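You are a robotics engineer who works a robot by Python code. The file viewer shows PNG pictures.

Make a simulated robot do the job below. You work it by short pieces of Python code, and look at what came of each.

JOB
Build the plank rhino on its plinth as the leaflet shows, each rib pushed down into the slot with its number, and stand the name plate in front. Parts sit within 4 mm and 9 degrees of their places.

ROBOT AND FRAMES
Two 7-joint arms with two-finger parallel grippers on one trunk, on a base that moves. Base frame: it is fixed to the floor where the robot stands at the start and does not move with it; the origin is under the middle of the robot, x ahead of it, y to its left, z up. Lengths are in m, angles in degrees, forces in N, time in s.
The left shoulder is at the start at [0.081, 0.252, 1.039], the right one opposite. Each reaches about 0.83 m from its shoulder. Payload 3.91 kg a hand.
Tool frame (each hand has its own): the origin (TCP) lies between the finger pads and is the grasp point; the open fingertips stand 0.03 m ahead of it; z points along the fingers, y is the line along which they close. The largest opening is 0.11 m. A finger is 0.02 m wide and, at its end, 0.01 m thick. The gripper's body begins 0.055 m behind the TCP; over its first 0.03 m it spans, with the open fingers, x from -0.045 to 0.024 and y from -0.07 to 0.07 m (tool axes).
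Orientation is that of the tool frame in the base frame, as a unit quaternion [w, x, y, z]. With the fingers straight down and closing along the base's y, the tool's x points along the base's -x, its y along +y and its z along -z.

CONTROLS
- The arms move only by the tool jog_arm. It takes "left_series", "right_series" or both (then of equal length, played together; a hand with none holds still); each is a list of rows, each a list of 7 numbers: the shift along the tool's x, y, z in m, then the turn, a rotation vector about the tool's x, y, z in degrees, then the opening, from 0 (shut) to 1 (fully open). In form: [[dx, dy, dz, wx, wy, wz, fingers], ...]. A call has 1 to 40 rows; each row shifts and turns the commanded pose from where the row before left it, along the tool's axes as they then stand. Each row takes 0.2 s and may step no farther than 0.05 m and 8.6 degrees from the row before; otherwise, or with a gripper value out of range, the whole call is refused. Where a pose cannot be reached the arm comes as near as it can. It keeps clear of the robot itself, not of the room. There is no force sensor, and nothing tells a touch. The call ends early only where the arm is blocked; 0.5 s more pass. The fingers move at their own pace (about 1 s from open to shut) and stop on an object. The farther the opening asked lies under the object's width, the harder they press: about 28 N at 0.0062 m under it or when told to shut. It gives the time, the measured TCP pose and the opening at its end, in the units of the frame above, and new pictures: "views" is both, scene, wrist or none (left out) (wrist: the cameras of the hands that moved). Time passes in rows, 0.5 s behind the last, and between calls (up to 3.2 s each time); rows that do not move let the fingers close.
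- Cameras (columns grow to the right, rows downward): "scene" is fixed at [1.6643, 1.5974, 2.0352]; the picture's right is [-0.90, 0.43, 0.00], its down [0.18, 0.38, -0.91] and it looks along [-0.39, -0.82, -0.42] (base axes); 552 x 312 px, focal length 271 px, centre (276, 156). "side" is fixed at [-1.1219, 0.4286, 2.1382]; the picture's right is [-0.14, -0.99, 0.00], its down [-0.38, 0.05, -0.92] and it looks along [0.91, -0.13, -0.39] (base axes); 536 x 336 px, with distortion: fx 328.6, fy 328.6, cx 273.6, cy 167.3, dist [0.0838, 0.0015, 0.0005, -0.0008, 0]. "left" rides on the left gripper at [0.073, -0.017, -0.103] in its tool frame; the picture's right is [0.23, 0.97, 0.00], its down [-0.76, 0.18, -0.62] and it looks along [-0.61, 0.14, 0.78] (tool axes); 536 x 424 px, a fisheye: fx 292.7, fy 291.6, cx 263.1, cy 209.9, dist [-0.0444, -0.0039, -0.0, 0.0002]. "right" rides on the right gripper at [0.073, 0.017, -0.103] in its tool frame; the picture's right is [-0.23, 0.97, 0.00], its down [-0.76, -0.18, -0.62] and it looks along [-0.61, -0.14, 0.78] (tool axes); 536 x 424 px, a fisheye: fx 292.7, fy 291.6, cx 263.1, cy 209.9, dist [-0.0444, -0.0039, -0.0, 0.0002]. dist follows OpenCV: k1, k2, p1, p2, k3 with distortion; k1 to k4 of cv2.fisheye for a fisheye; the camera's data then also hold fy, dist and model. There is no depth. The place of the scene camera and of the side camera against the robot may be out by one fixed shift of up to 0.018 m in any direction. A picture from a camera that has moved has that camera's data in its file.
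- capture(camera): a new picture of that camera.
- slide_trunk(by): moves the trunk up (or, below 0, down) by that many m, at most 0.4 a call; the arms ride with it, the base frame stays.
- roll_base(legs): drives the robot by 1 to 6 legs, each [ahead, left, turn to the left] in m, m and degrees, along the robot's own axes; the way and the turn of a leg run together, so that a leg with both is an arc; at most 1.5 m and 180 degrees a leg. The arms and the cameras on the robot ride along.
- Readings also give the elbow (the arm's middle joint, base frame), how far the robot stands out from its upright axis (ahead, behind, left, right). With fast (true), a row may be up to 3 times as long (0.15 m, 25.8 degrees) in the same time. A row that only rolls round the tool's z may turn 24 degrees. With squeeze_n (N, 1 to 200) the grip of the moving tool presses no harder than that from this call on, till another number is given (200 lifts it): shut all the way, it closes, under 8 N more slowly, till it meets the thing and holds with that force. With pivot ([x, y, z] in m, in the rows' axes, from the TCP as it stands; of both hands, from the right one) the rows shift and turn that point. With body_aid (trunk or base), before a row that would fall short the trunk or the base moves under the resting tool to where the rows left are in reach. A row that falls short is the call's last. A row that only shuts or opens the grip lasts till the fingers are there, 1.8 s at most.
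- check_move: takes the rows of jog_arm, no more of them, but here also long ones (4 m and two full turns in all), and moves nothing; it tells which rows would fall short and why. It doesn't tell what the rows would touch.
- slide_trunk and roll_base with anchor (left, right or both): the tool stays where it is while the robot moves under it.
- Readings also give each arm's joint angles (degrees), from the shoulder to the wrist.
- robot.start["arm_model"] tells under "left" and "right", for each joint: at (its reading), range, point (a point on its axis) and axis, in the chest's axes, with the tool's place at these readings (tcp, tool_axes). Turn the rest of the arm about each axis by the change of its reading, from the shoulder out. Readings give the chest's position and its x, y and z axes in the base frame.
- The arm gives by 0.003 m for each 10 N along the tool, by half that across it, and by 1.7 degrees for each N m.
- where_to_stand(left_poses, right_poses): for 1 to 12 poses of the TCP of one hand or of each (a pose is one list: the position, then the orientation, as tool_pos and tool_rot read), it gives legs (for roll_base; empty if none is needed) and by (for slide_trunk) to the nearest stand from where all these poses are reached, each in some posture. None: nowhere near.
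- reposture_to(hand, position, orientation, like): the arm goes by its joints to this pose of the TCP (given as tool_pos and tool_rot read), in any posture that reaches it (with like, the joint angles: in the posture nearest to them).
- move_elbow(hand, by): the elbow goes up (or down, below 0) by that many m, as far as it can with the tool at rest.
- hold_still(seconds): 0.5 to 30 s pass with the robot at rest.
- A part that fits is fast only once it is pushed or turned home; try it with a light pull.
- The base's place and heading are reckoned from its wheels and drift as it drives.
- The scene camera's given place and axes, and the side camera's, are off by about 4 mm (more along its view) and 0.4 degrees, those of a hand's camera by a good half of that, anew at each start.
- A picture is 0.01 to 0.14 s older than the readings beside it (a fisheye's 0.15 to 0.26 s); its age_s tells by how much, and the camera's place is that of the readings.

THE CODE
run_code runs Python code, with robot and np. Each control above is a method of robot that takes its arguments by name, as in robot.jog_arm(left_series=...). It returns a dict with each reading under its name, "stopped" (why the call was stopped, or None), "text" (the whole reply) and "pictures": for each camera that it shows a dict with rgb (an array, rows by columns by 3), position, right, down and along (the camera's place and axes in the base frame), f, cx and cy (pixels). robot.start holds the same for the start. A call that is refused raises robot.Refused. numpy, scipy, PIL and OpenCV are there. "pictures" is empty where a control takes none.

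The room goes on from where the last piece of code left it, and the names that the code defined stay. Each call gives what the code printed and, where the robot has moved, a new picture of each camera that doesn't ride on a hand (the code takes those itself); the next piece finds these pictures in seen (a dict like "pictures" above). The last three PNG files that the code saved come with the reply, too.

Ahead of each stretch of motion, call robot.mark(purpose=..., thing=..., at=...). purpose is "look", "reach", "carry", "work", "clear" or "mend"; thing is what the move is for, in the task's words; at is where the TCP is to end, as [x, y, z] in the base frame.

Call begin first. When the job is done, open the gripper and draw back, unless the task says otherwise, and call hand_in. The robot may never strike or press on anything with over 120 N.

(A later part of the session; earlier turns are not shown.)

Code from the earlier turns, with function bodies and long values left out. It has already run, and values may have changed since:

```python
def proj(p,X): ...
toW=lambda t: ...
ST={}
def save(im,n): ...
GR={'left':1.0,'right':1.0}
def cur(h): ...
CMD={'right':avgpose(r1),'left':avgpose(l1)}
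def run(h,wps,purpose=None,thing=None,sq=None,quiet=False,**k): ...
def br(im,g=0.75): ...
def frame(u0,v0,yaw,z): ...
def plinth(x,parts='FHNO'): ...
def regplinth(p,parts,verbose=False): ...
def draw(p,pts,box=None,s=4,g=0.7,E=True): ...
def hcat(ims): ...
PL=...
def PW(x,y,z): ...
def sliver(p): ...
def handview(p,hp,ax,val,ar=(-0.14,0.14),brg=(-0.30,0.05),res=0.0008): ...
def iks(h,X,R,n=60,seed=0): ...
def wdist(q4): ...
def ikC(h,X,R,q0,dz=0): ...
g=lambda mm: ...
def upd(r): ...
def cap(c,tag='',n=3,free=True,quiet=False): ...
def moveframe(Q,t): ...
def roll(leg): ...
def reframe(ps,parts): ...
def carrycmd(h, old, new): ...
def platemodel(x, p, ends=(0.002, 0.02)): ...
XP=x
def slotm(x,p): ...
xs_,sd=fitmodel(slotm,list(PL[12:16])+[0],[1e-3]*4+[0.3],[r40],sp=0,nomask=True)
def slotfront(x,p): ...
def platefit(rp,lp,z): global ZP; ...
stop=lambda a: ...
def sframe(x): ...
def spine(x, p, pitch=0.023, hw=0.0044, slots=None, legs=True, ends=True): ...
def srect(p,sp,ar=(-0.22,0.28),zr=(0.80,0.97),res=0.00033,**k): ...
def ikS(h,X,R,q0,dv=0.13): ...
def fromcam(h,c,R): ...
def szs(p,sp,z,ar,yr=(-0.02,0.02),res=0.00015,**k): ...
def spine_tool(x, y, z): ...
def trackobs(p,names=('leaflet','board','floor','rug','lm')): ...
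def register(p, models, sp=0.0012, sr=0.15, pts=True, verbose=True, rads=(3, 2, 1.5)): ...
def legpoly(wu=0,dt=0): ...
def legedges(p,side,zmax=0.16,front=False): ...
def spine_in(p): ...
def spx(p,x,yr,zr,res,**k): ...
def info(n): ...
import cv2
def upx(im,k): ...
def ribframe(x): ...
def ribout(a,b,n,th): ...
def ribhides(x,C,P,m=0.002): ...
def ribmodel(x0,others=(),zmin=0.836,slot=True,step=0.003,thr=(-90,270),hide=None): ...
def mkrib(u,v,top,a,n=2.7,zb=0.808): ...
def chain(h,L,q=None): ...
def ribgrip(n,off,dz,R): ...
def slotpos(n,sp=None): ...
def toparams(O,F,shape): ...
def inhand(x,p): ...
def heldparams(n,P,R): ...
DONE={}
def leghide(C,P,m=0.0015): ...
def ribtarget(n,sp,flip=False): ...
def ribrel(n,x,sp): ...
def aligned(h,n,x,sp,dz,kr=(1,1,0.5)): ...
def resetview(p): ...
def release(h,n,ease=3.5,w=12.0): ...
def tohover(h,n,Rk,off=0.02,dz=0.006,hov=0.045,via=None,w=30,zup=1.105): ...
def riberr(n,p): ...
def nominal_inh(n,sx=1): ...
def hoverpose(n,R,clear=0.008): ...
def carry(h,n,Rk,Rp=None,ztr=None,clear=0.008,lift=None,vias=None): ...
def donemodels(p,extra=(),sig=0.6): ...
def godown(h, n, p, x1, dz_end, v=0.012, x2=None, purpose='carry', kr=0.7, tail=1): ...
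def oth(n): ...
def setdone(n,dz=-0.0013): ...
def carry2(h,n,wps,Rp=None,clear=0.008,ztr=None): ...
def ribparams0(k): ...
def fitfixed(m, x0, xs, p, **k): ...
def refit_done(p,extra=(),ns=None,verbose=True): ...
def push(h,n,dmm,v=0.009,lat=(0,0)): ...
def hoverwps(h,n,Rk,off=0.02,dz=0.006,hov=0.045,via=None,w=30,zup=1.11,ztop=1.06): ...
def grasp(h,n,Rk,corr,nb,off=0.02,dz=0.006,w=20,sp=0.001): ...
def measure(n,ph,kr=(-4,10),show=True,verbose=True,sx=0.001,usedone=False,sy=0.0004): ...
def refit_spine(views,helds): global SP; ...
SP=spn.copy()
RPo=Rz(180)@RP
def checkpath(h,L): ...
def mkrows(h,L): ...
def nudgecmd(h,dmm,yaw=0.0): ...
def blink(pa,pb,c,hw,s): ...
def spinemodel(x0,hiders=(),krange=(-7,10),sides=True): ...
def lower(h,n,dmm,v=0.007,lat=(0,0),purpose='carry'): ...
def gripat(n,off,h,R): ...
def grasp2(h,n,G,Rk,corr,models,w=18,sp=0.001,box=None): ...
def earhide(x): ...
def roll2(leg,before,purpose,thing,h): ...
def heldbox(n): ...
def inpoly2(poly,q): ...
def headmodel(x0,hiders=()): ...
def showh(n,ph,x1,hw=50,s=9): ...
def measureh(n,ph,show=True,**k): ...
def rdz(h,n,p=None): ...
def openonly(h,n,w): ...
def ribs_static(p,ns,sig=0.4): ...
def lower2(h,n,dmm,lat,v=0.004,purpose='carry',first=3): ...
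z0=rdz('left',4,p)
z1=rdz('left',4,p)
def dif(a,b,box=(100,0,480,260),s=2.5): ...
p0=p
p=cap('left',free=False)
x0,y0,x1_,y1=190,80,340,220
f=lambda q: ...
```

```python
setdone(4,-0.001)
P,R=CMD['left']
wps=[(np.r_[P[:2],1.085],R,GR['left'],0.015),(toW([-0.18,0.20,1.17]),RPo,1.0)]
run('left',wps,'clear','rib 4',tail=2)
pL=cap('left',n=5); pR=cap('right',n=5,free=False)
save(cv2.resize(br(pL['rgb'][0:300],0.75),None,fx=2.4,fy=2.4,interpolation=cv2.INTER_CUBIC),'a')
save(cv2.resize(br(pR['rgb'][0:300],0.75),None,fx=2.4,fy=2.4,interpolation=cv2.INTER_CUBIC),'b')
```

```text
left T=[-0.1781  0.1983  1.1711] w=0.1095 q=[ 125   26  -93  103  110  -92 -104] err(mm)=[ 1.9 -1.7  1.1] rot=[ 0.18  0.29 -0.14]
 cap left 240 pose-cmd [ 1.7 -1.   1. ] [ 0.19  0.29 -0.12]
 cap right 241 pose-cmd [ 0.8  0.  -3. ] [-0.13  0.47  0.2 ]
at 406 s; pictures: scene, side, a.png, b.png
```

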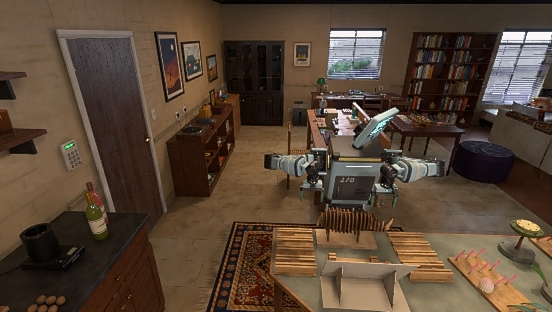

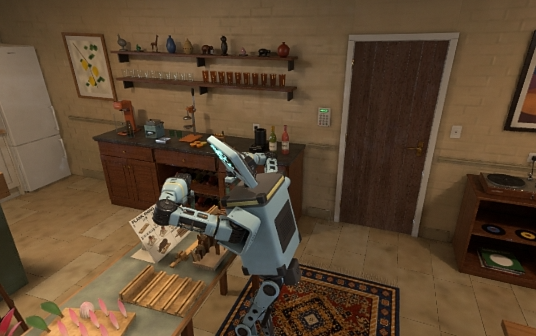

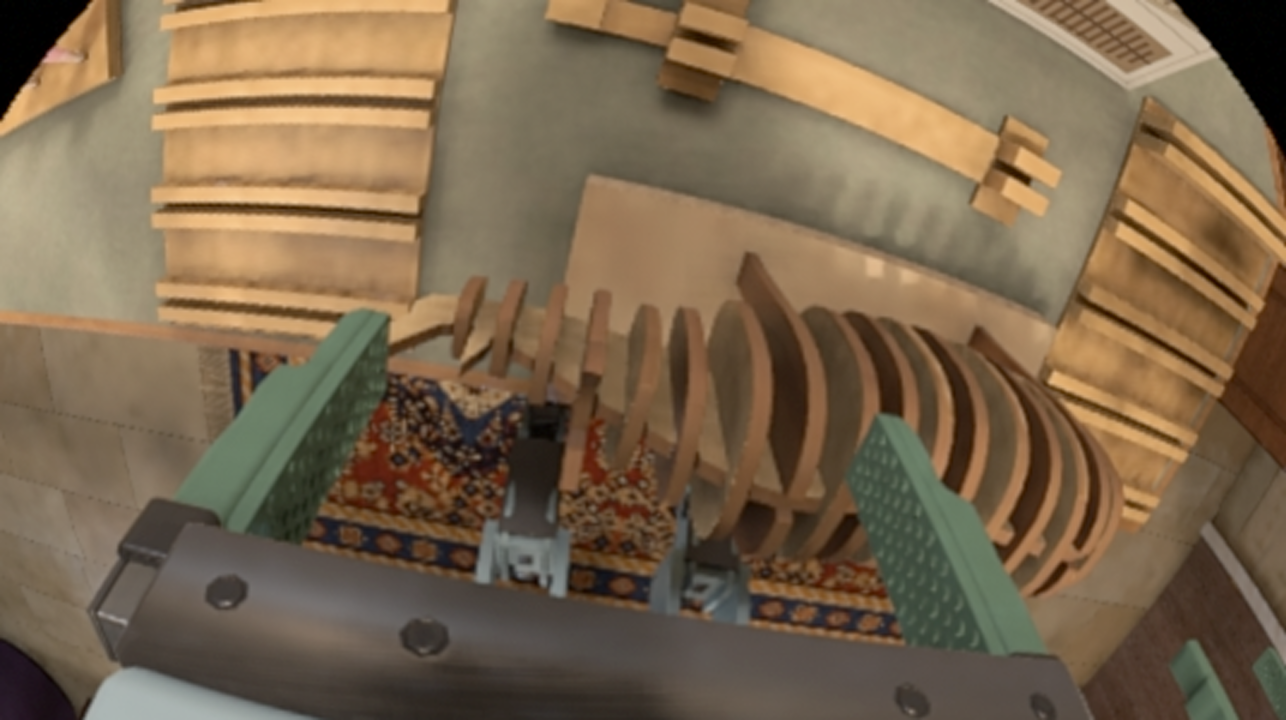

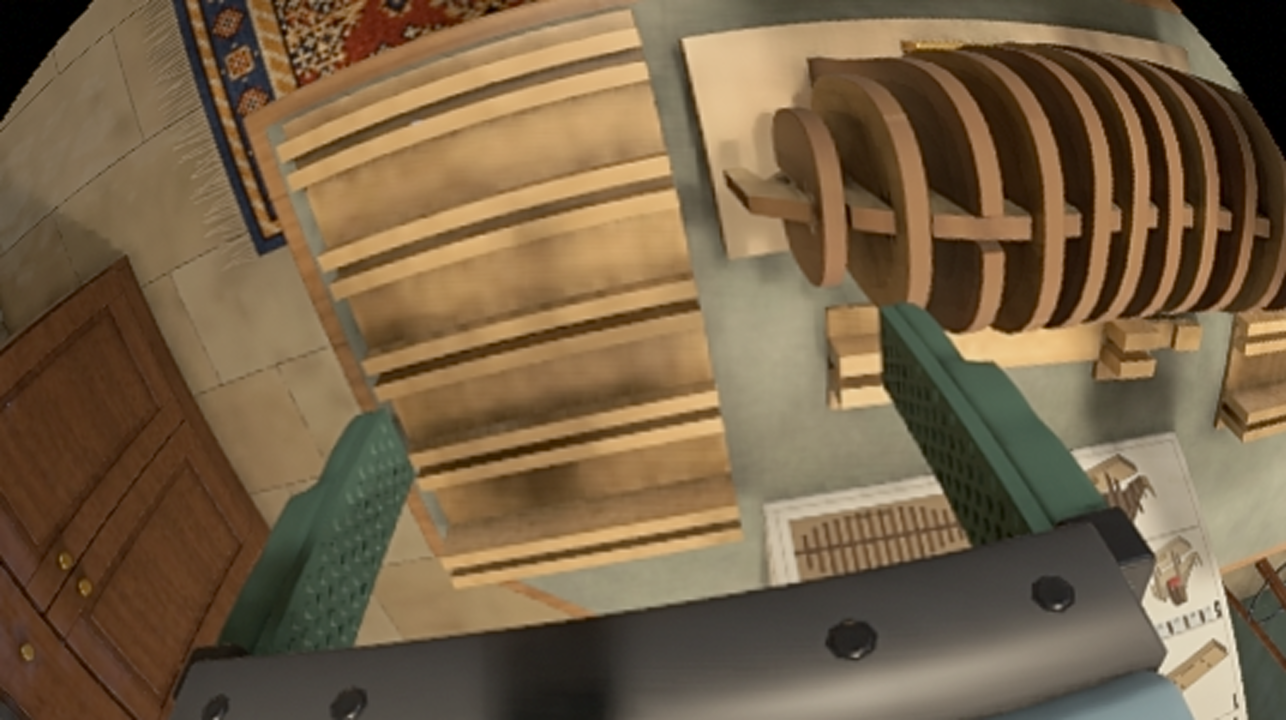

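```python
import copy
DONE_bak={k:v.copy() for k,v in DONE.items()}
def reg_all(ph):
    hid=list(DONE.values())
    resetview(ph)
    sm=spinemodel(SP,hid); hm=headmodel(SP,hid)
    pl=plinth(PL,'O'); k=~leghide(ph['position'],pl[0])
    for x in hid: k&=~ribhides(x,ph['position'],pl[0])
    L=[hm(SP,ph)+(0.5,False),sm(SP,ph)+(0.6,False),tuple(a[k] for a in pl)+(0.8,False)]
    register(ph,[l for l in L if len(l[0])>2],pts=False,sp=0.003,sr=0.2,rads=(4,3,2,1.5))
    return np.concatenate([l[0] for l in L])
for ph,nm in((pL,'a'),(pR,'b')):
    pts=reg_all(ph)
    refit_done(ph)
    allp=[pts]
    for k in DONE:
        o=[y for j,y in DONE.items() if j!=k]
        mm=ribmodel(DONE[k],o,zmin=0,slot=False,thr=(-20,200),step=0.004,hide=lambda p,P:leghide(p['position'],P))(DONE[k],ph)
        if len(mm[0]): allp.append(mm[0])
    save(draw(ph,np.concatenate(allp),s=4,E=False),nm)
    print('---')
```

```text
reg 240 left [92, 90, 63] med 0.27 pts 0  [-0.   -2.19 -6.05 -0.45  0.55 -0.18] sd [0.49 0.6  0.56]
8 score 0.73 [ 0.3 -0.1 -1.4] [-0.   1.7  2. ]
11 score 0.64 [-0.9 -0.6 -2.2] [ 0.  -0.8  4.5]
9 score 0.74 [-0.  -0.8 -0.6] [-0.   1.3  2.7]
10 score 0.62 [-0.3 -0.3 -1.6] [-0.   0.2  4.4]
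12 score 0.46 [-0.3 -0.5 -1.5] [-0.   0.5  4.7]
13 score 0.68 [-0.7 -0.4 -2.2] [ 0.  -0.5  2.3]
15 score 0.59 [-0.7 -0.1 -2.9] [ 0.1 -1.3  6.6]
14 score 0.69 [ 0.5 -0.2 -0.4] [-0.   1.3  1.2]
5 score 0.68 [-1.  -0.7 -0.4] [ 0.   0.8 -3.4]
6 score 0.81 [-1.3 -0.6 -1. ] [-0.   0.4  3.9]
7 score 0.85 [-1.6 -0.6 -2. ] [-0.   0.4  0.7]
1 score 0.82 [ 0.9 -0.2 -1.6] [ 0.  -0.5  1.2]
2 score 0.90 [-0.1 -0.2 -1.2] [-0.  -0.2 -0.5]
3 score 0.80 [ 0.7  0.2 -1.8] [-0.  -0.7 -0.1]
4 score 0.81 [-0.   0.1 -1.2] [ 0.  -0.8  1.2]
---
  reg 241 right [0, 65, 67] med 0.15 pts 0  [-0.18 -1.06  0.72 -0.02 -0.06  0.07] sd [0.39 0.47 0.41]
8 score 0.22 [ 0.2 -0.  -1.9] [-0.   0.5  0.5]
11 score 0.95 [-0.4 -0.1 -0.7] [-0.   0.3  0.2]
9 score 0.36 [-0.3 -0.  -1. ] [-0.  -0.2 -2.3]
10 score 0.80 [-0.1  0.1 -0.8] [ 0.   0.4 -0.5]
12 score 0.96 [ 0.  -0.  -2.1] [ 0.   0.4 -4.1]
13 score 0.95 [-0.4  0.1 -0.7] [-0.  -0.6 -3.4]
16 score 0.91 [-0.3 -0.4 -0.7] [-0.  -0.  -3.2]
15 score 0.92 [-0.5 -0.6 -1.2] [ 0.  -0.6  0. ]
14 score 0.97 [-0.4 -0.3 -1. ] [-0.   0.   0.2]
7 score 0.00 [-0.  -0.  -1.5] [-0. -0. -4.]
---
at 406 s; pictures: a.png, b.png
```

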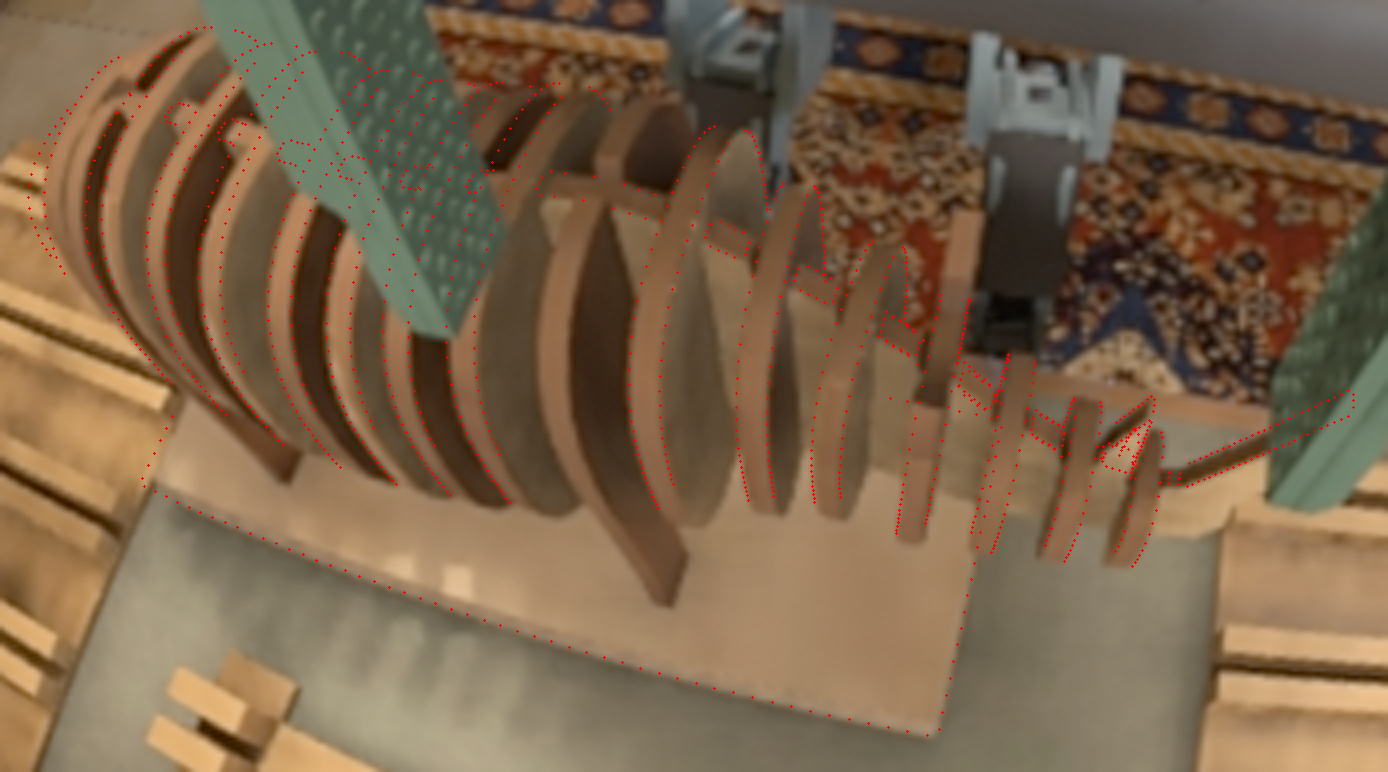

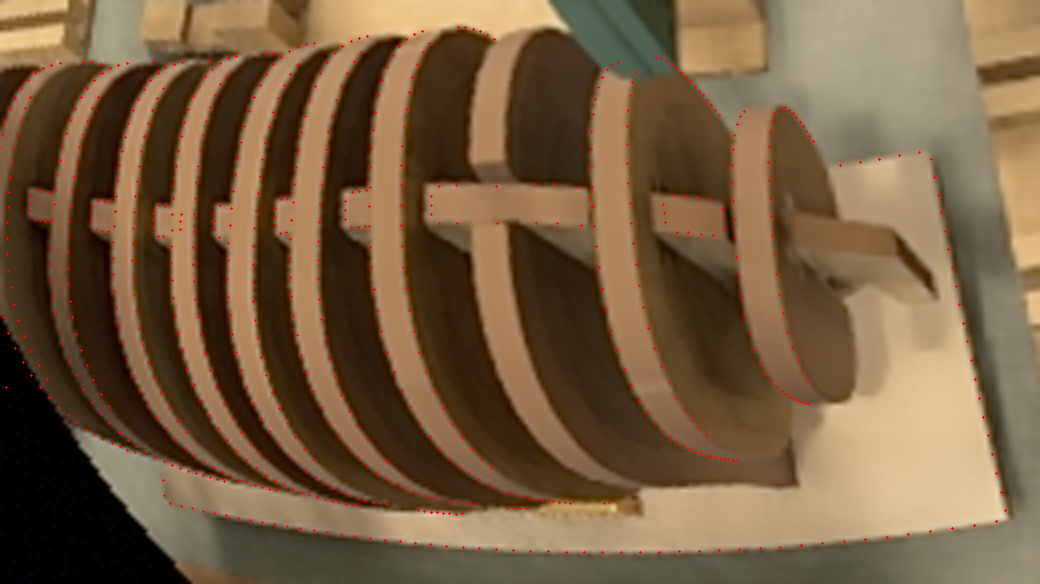

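```python
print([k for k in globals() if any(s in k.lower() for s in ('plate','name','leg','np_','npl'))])
ps=cap('side',n=8); pc=cap('scene',n=8)
def zoom(p,pt,hw,hh,s):
    c=np.ravel(proj(p,pt)); x0,y0=int(c[0]-hw),int(c[1]-hh)
    return cv2.resize(br(p['rgb'][y0:y0+2*hh,x0:x0+2*hw],0.65),None,fx=s,fy=s,interpolation=cv2.INTER_CUBIC)
mid=toW([-0.04,0.109,0.93])
save(hcat([zoom(ps,mid,45,40,8),zoom(pc,mid,50,40,8)]),'a')
save(cv2.resize(br(pR['rgb'][0:70,330:536],0.7),None,fx=7,fy=7,interpolation=cv2.INTER_CUBIC),'b')
# clearance
pts=[]
for k,x in DONE.items():
    O,F=ribframe(x); t=np.linspace(0,2*np.pi,60)
    pts.append(O+np.outer(np.cos(t)*x[5],F[:,0])+np.outer(np.sin(t)*(x[6]+(0.026 if k==4 else 0)),F[:,2]))
pts=np.concatenate(pts)
for h in('left','right'):
    P,R=cur(h)
    print(h,ST[h+'_grip_width'],[round(np.linalg.norm(pts-(P+R@np.array([0,s*0.06,0.03])),axis=1).min(),3) for s in(-1,1)])
```

```text
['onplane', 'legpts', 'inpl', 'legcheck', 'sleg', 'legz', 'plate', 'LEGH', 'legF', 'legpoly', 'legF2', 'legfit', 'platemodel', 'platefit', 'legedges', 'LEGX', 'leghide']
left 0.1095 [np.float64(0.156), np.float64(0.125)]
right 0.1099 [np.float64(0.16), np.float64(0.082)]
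at 406 s; pictures: a.png, b.png
```

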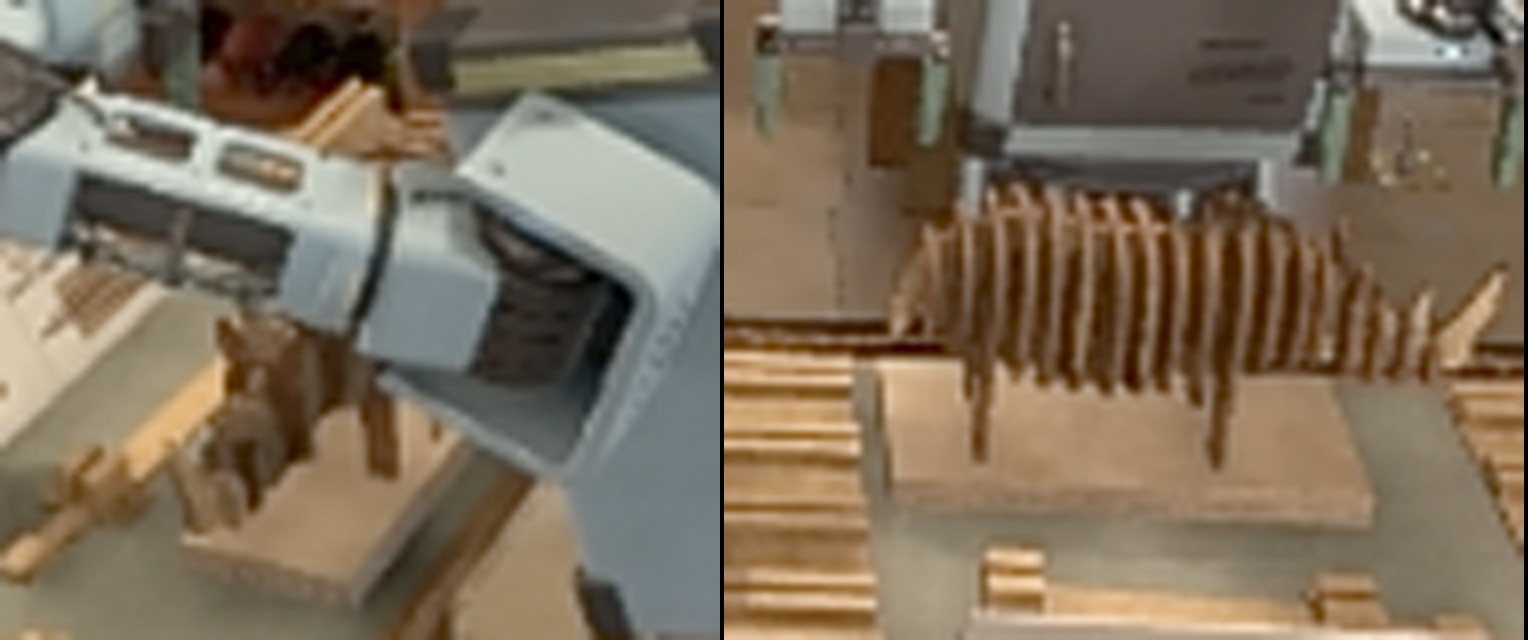

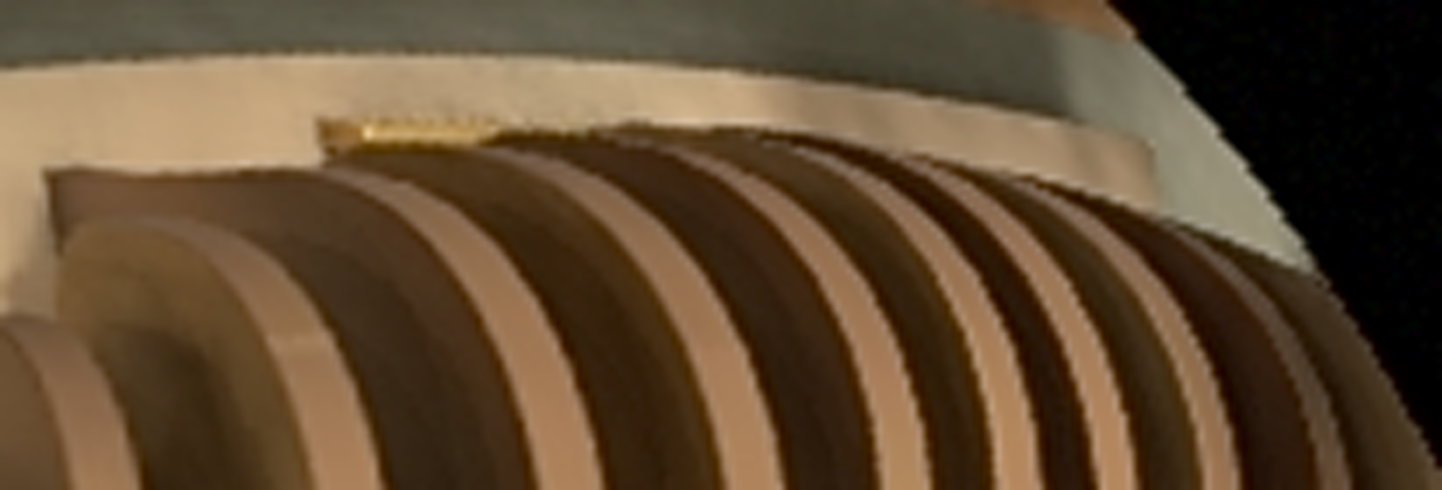

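```python
print(XP,xs_,PL)
O,F=frame(*PL[:4]); w=XP[7]/2; Hh=XP[6]
c=PW(xs_[0],xs_[1],0)
pp=[]
for sx in(-1,1):
    for y in(-0.0025,0.0025):
        for z in np.linspace(0,0.024,7): pp.append(c+F@np.array([sx*w,y,z]))
for x in np.linspace(-w,w,25): pp.append(c+F@np.array([x,-0.0025,0])); pp.append(c+F@np.array([x,-0.0025,0.024]))
pp=np.array(pp)
lg=np.concatenate([legedges(pR,1)[0]])
a=draw(pR,pp,box=[365,5,450,45],s=12,E=False)
b=draw(pR,lg,box=[325,10,430,150],s=5,E=False)
c_=draw(pL,np.concatenate([legedges(pL,-1)[0],legedges(pL,1)[0]]),box=[295,95,470,245],s=5,E=False)
save(a,'a'); save(hcat([b,c_]),'b')
```

```text
[ 0.0022 -0.0043  0.0126  0.2277  0.1037 -0.0374  0.0415  0.0798] [-0.0028 -0.053   0.0811  0.0064 -0.0064] [ 0.001   0.1069 -0.6105  0.8333  0.0921  0.036   0.0081  0.0243 -0.2076  0.1635 -0.0702  0.0703 -0.0029 -0.0531  0.0805  0.0058]
at 406 s; pictures: a.png, b.png
```

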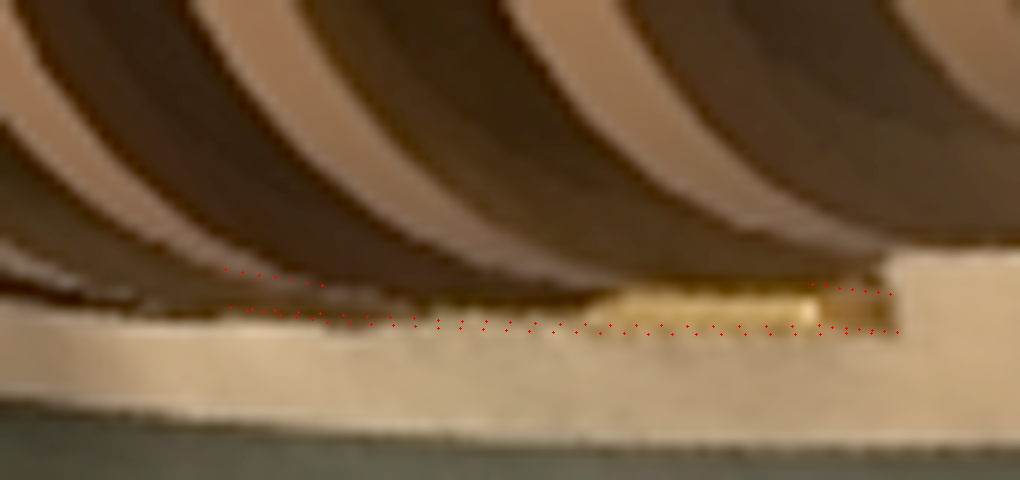

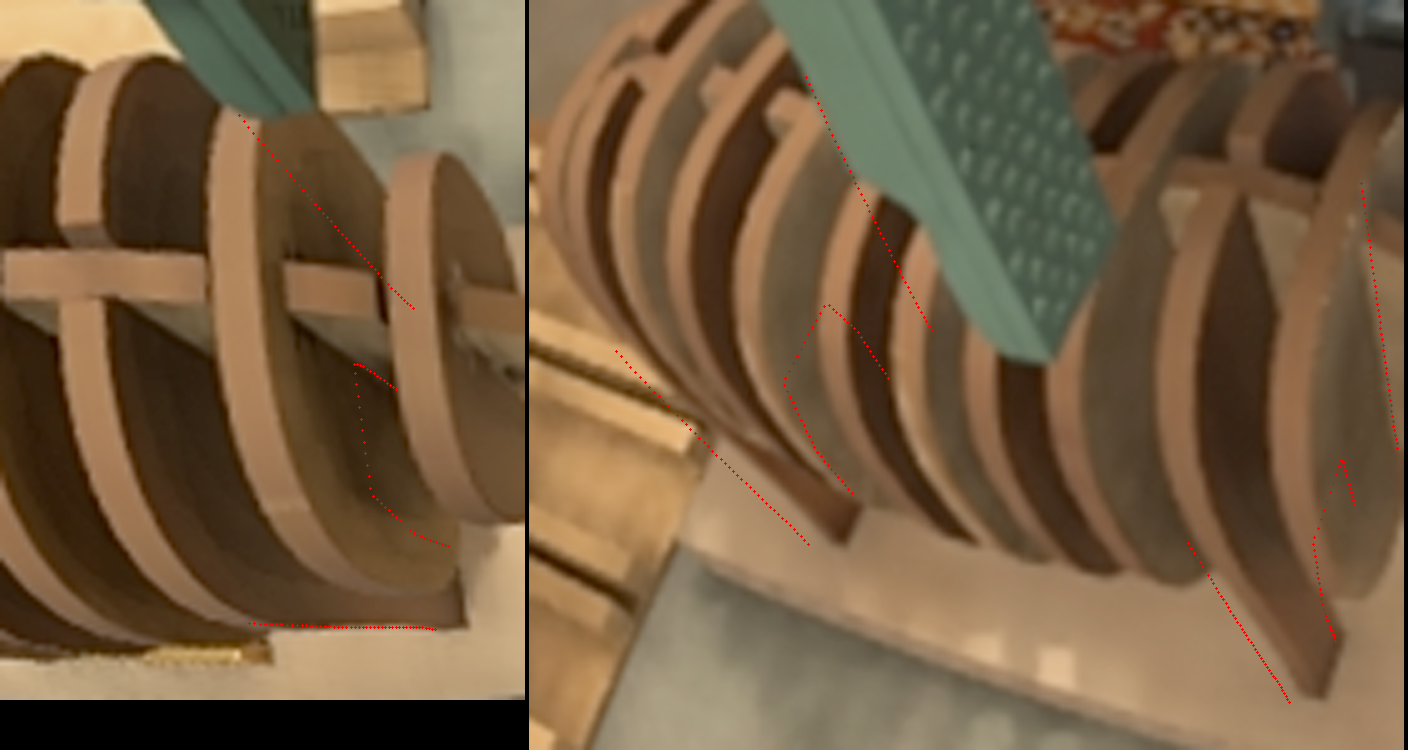

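```python
def holes():
    pp=[]
    for su in(-1,1):
        for sv in(-1,1):
            for a in np.linspace(-1,1,9):
                for b in(-1,1):
                    pp.append(PW(su*PL[4]+b*PL[6]/2,sv*PL[5]+a*PL[7]/2,0))
    return np.array(pp)
hh=holes()
q=copy.copy(pL); resetview(q)
regplinth(q,'O')
save(hcat([draw(pL,np.r_[hh,plinth(PL,'O')[0]],box=[235,65,450,175],s=4,E=False),draw(q,np.r_[hh,plinth(PL,'O')[0]],box=[235,65,450,175],s=4,E=False)]),'a')
save(draw(q,np.concatenate([legedges(q,-1)[0],legedges(q,1)[0]]),box=[295,95,470,245],s=5,E=False),'b')
```

```text
at 406 s; pictures: a.png, b.png
```

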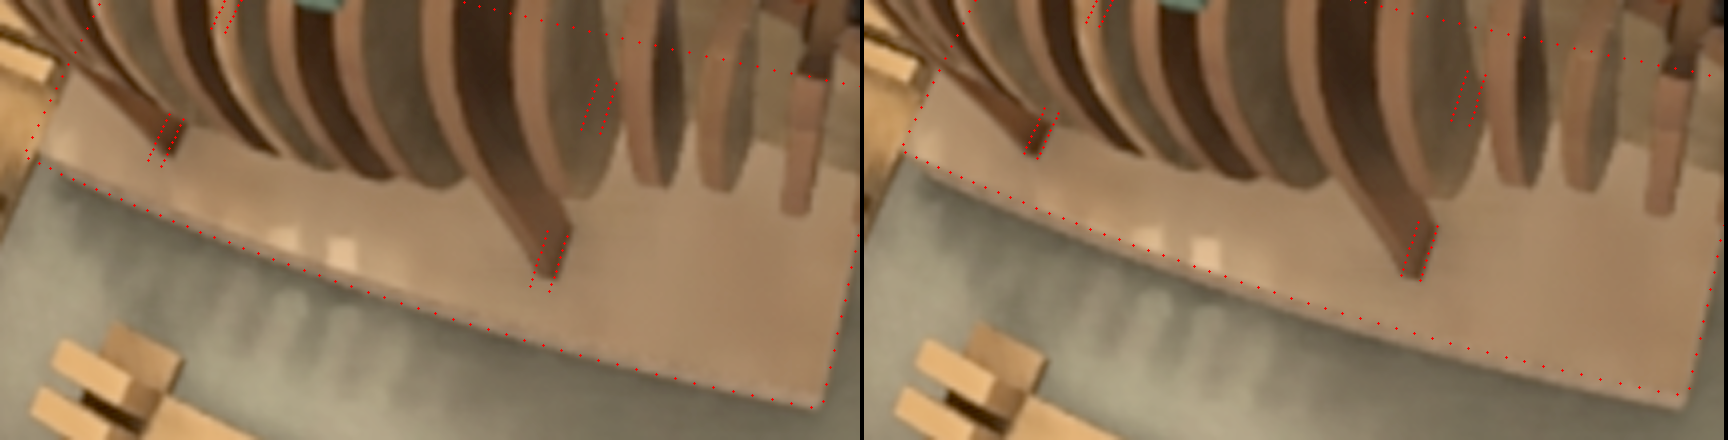

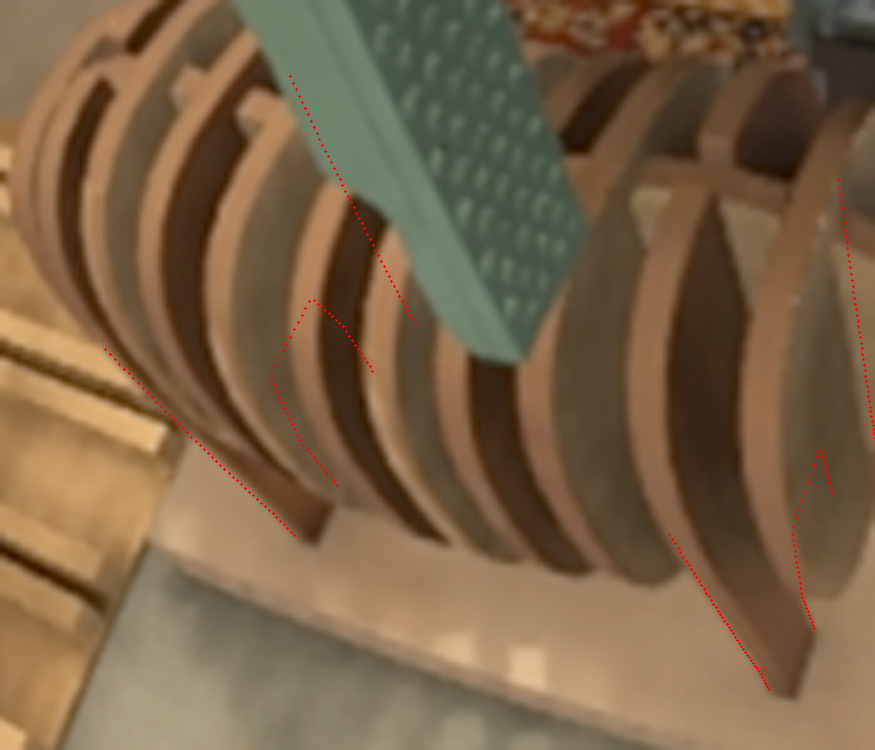

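```python
DONE.update({k:v.copy() for k,v in DONE_bak.items()})
hid=list(DONE.values())
sm=spinemodel(SP,hid); hm=headmodel(SP,hid)
save(draw(q,np.concatenate([hm(SP,q)[0],sm(SP,q)[0]]),box=[140,100,400,240],s=5,E=False),'a')
# plinth + legs + spine together, small search radius
pl=plinth(PL,'O'); k=~leghide(q['position'],pl[0])
for x in hid: k&=~ribhides(x,q['position'],pl[0])
L=[hm(SP,q)+(0.5,False),sm(SP,q)+(0.6,False),tuple(a[k] for a in pl)+(0.6,False)]
register(q,L,pts=False,sp=0.003,sr=0.2,rads=(1.5,1.2))
refit_done(q,ns=[1,2,3,4,5,6,7,8,9,10])
save(draw(q,np.concatenate([l[0] for l in L]+[holes()]),box=[140,60,470,240],s=4,E=False),'b')
```

```text
reg 240 left [57, 83, 48] med 0.29 pts 0  [-0.44 -1.65 -0.78  0.21  0.13  0.25] sd [0.43 0.45 0.41]
1 score 0.84 [ 0.3  0.1 -1.8] [ 0.  -0.5  2.1]
2 score 0.93 [-0.4  0.  -1.5] [ 0.  -0.2  0.1]
3 score 0.80 [-0.3  0.  -1.4] [-0.  -0.2 -1.7]
4 score 0.74 [ 0.4  0.1 -1.2] [ 0.  -1.   1.4]
5 score 0.76 [-0.7 -0.1 -1.6] [ 0.   0.6 -4.1]
6 score 0.79 [-0.2 -0.3 -0.9] [-0.   0.1  4. ]
7 score 0.86 [-0.2 -0.1 -1. ] [ 0.  -0.   0.3]
8 score 0.79 [-0.3  0.  -1.8] [-0.  -0.4 -3.5]
9 score 0.80 [-0.5 -0.4 -1.5] [-0.  -0.2 -2.9]
10 score 0.75 [ 0.1  0.3 -1.2] [-0.  -1.1 -0.4]
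at 406 s; pictures: a.png, b.png
```

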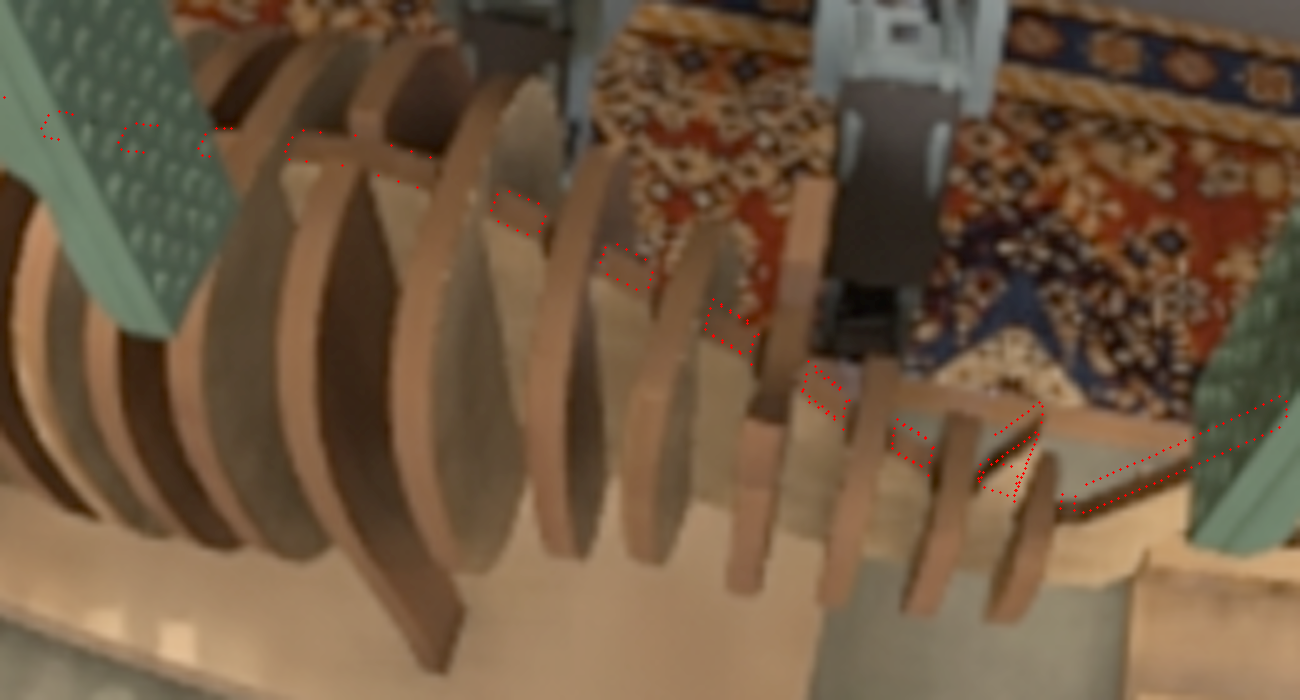

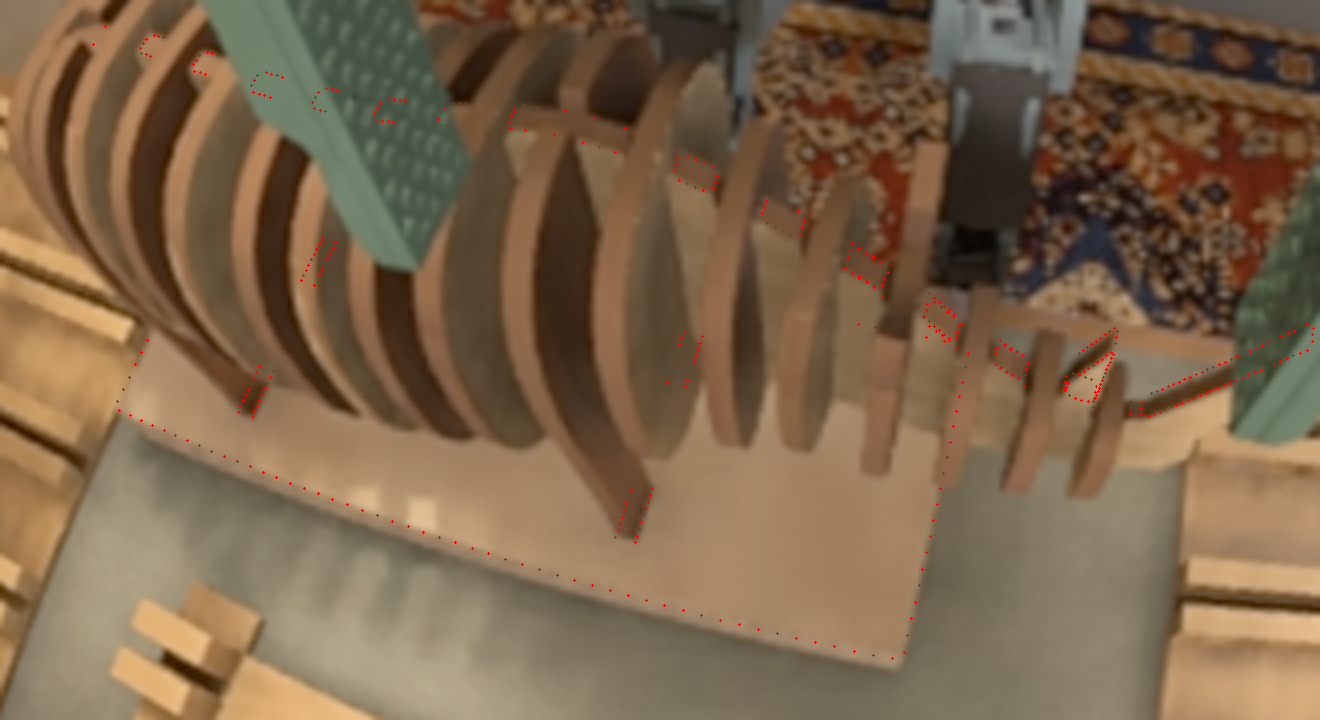

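Request:
hand_in()

```text
Handed in.
```

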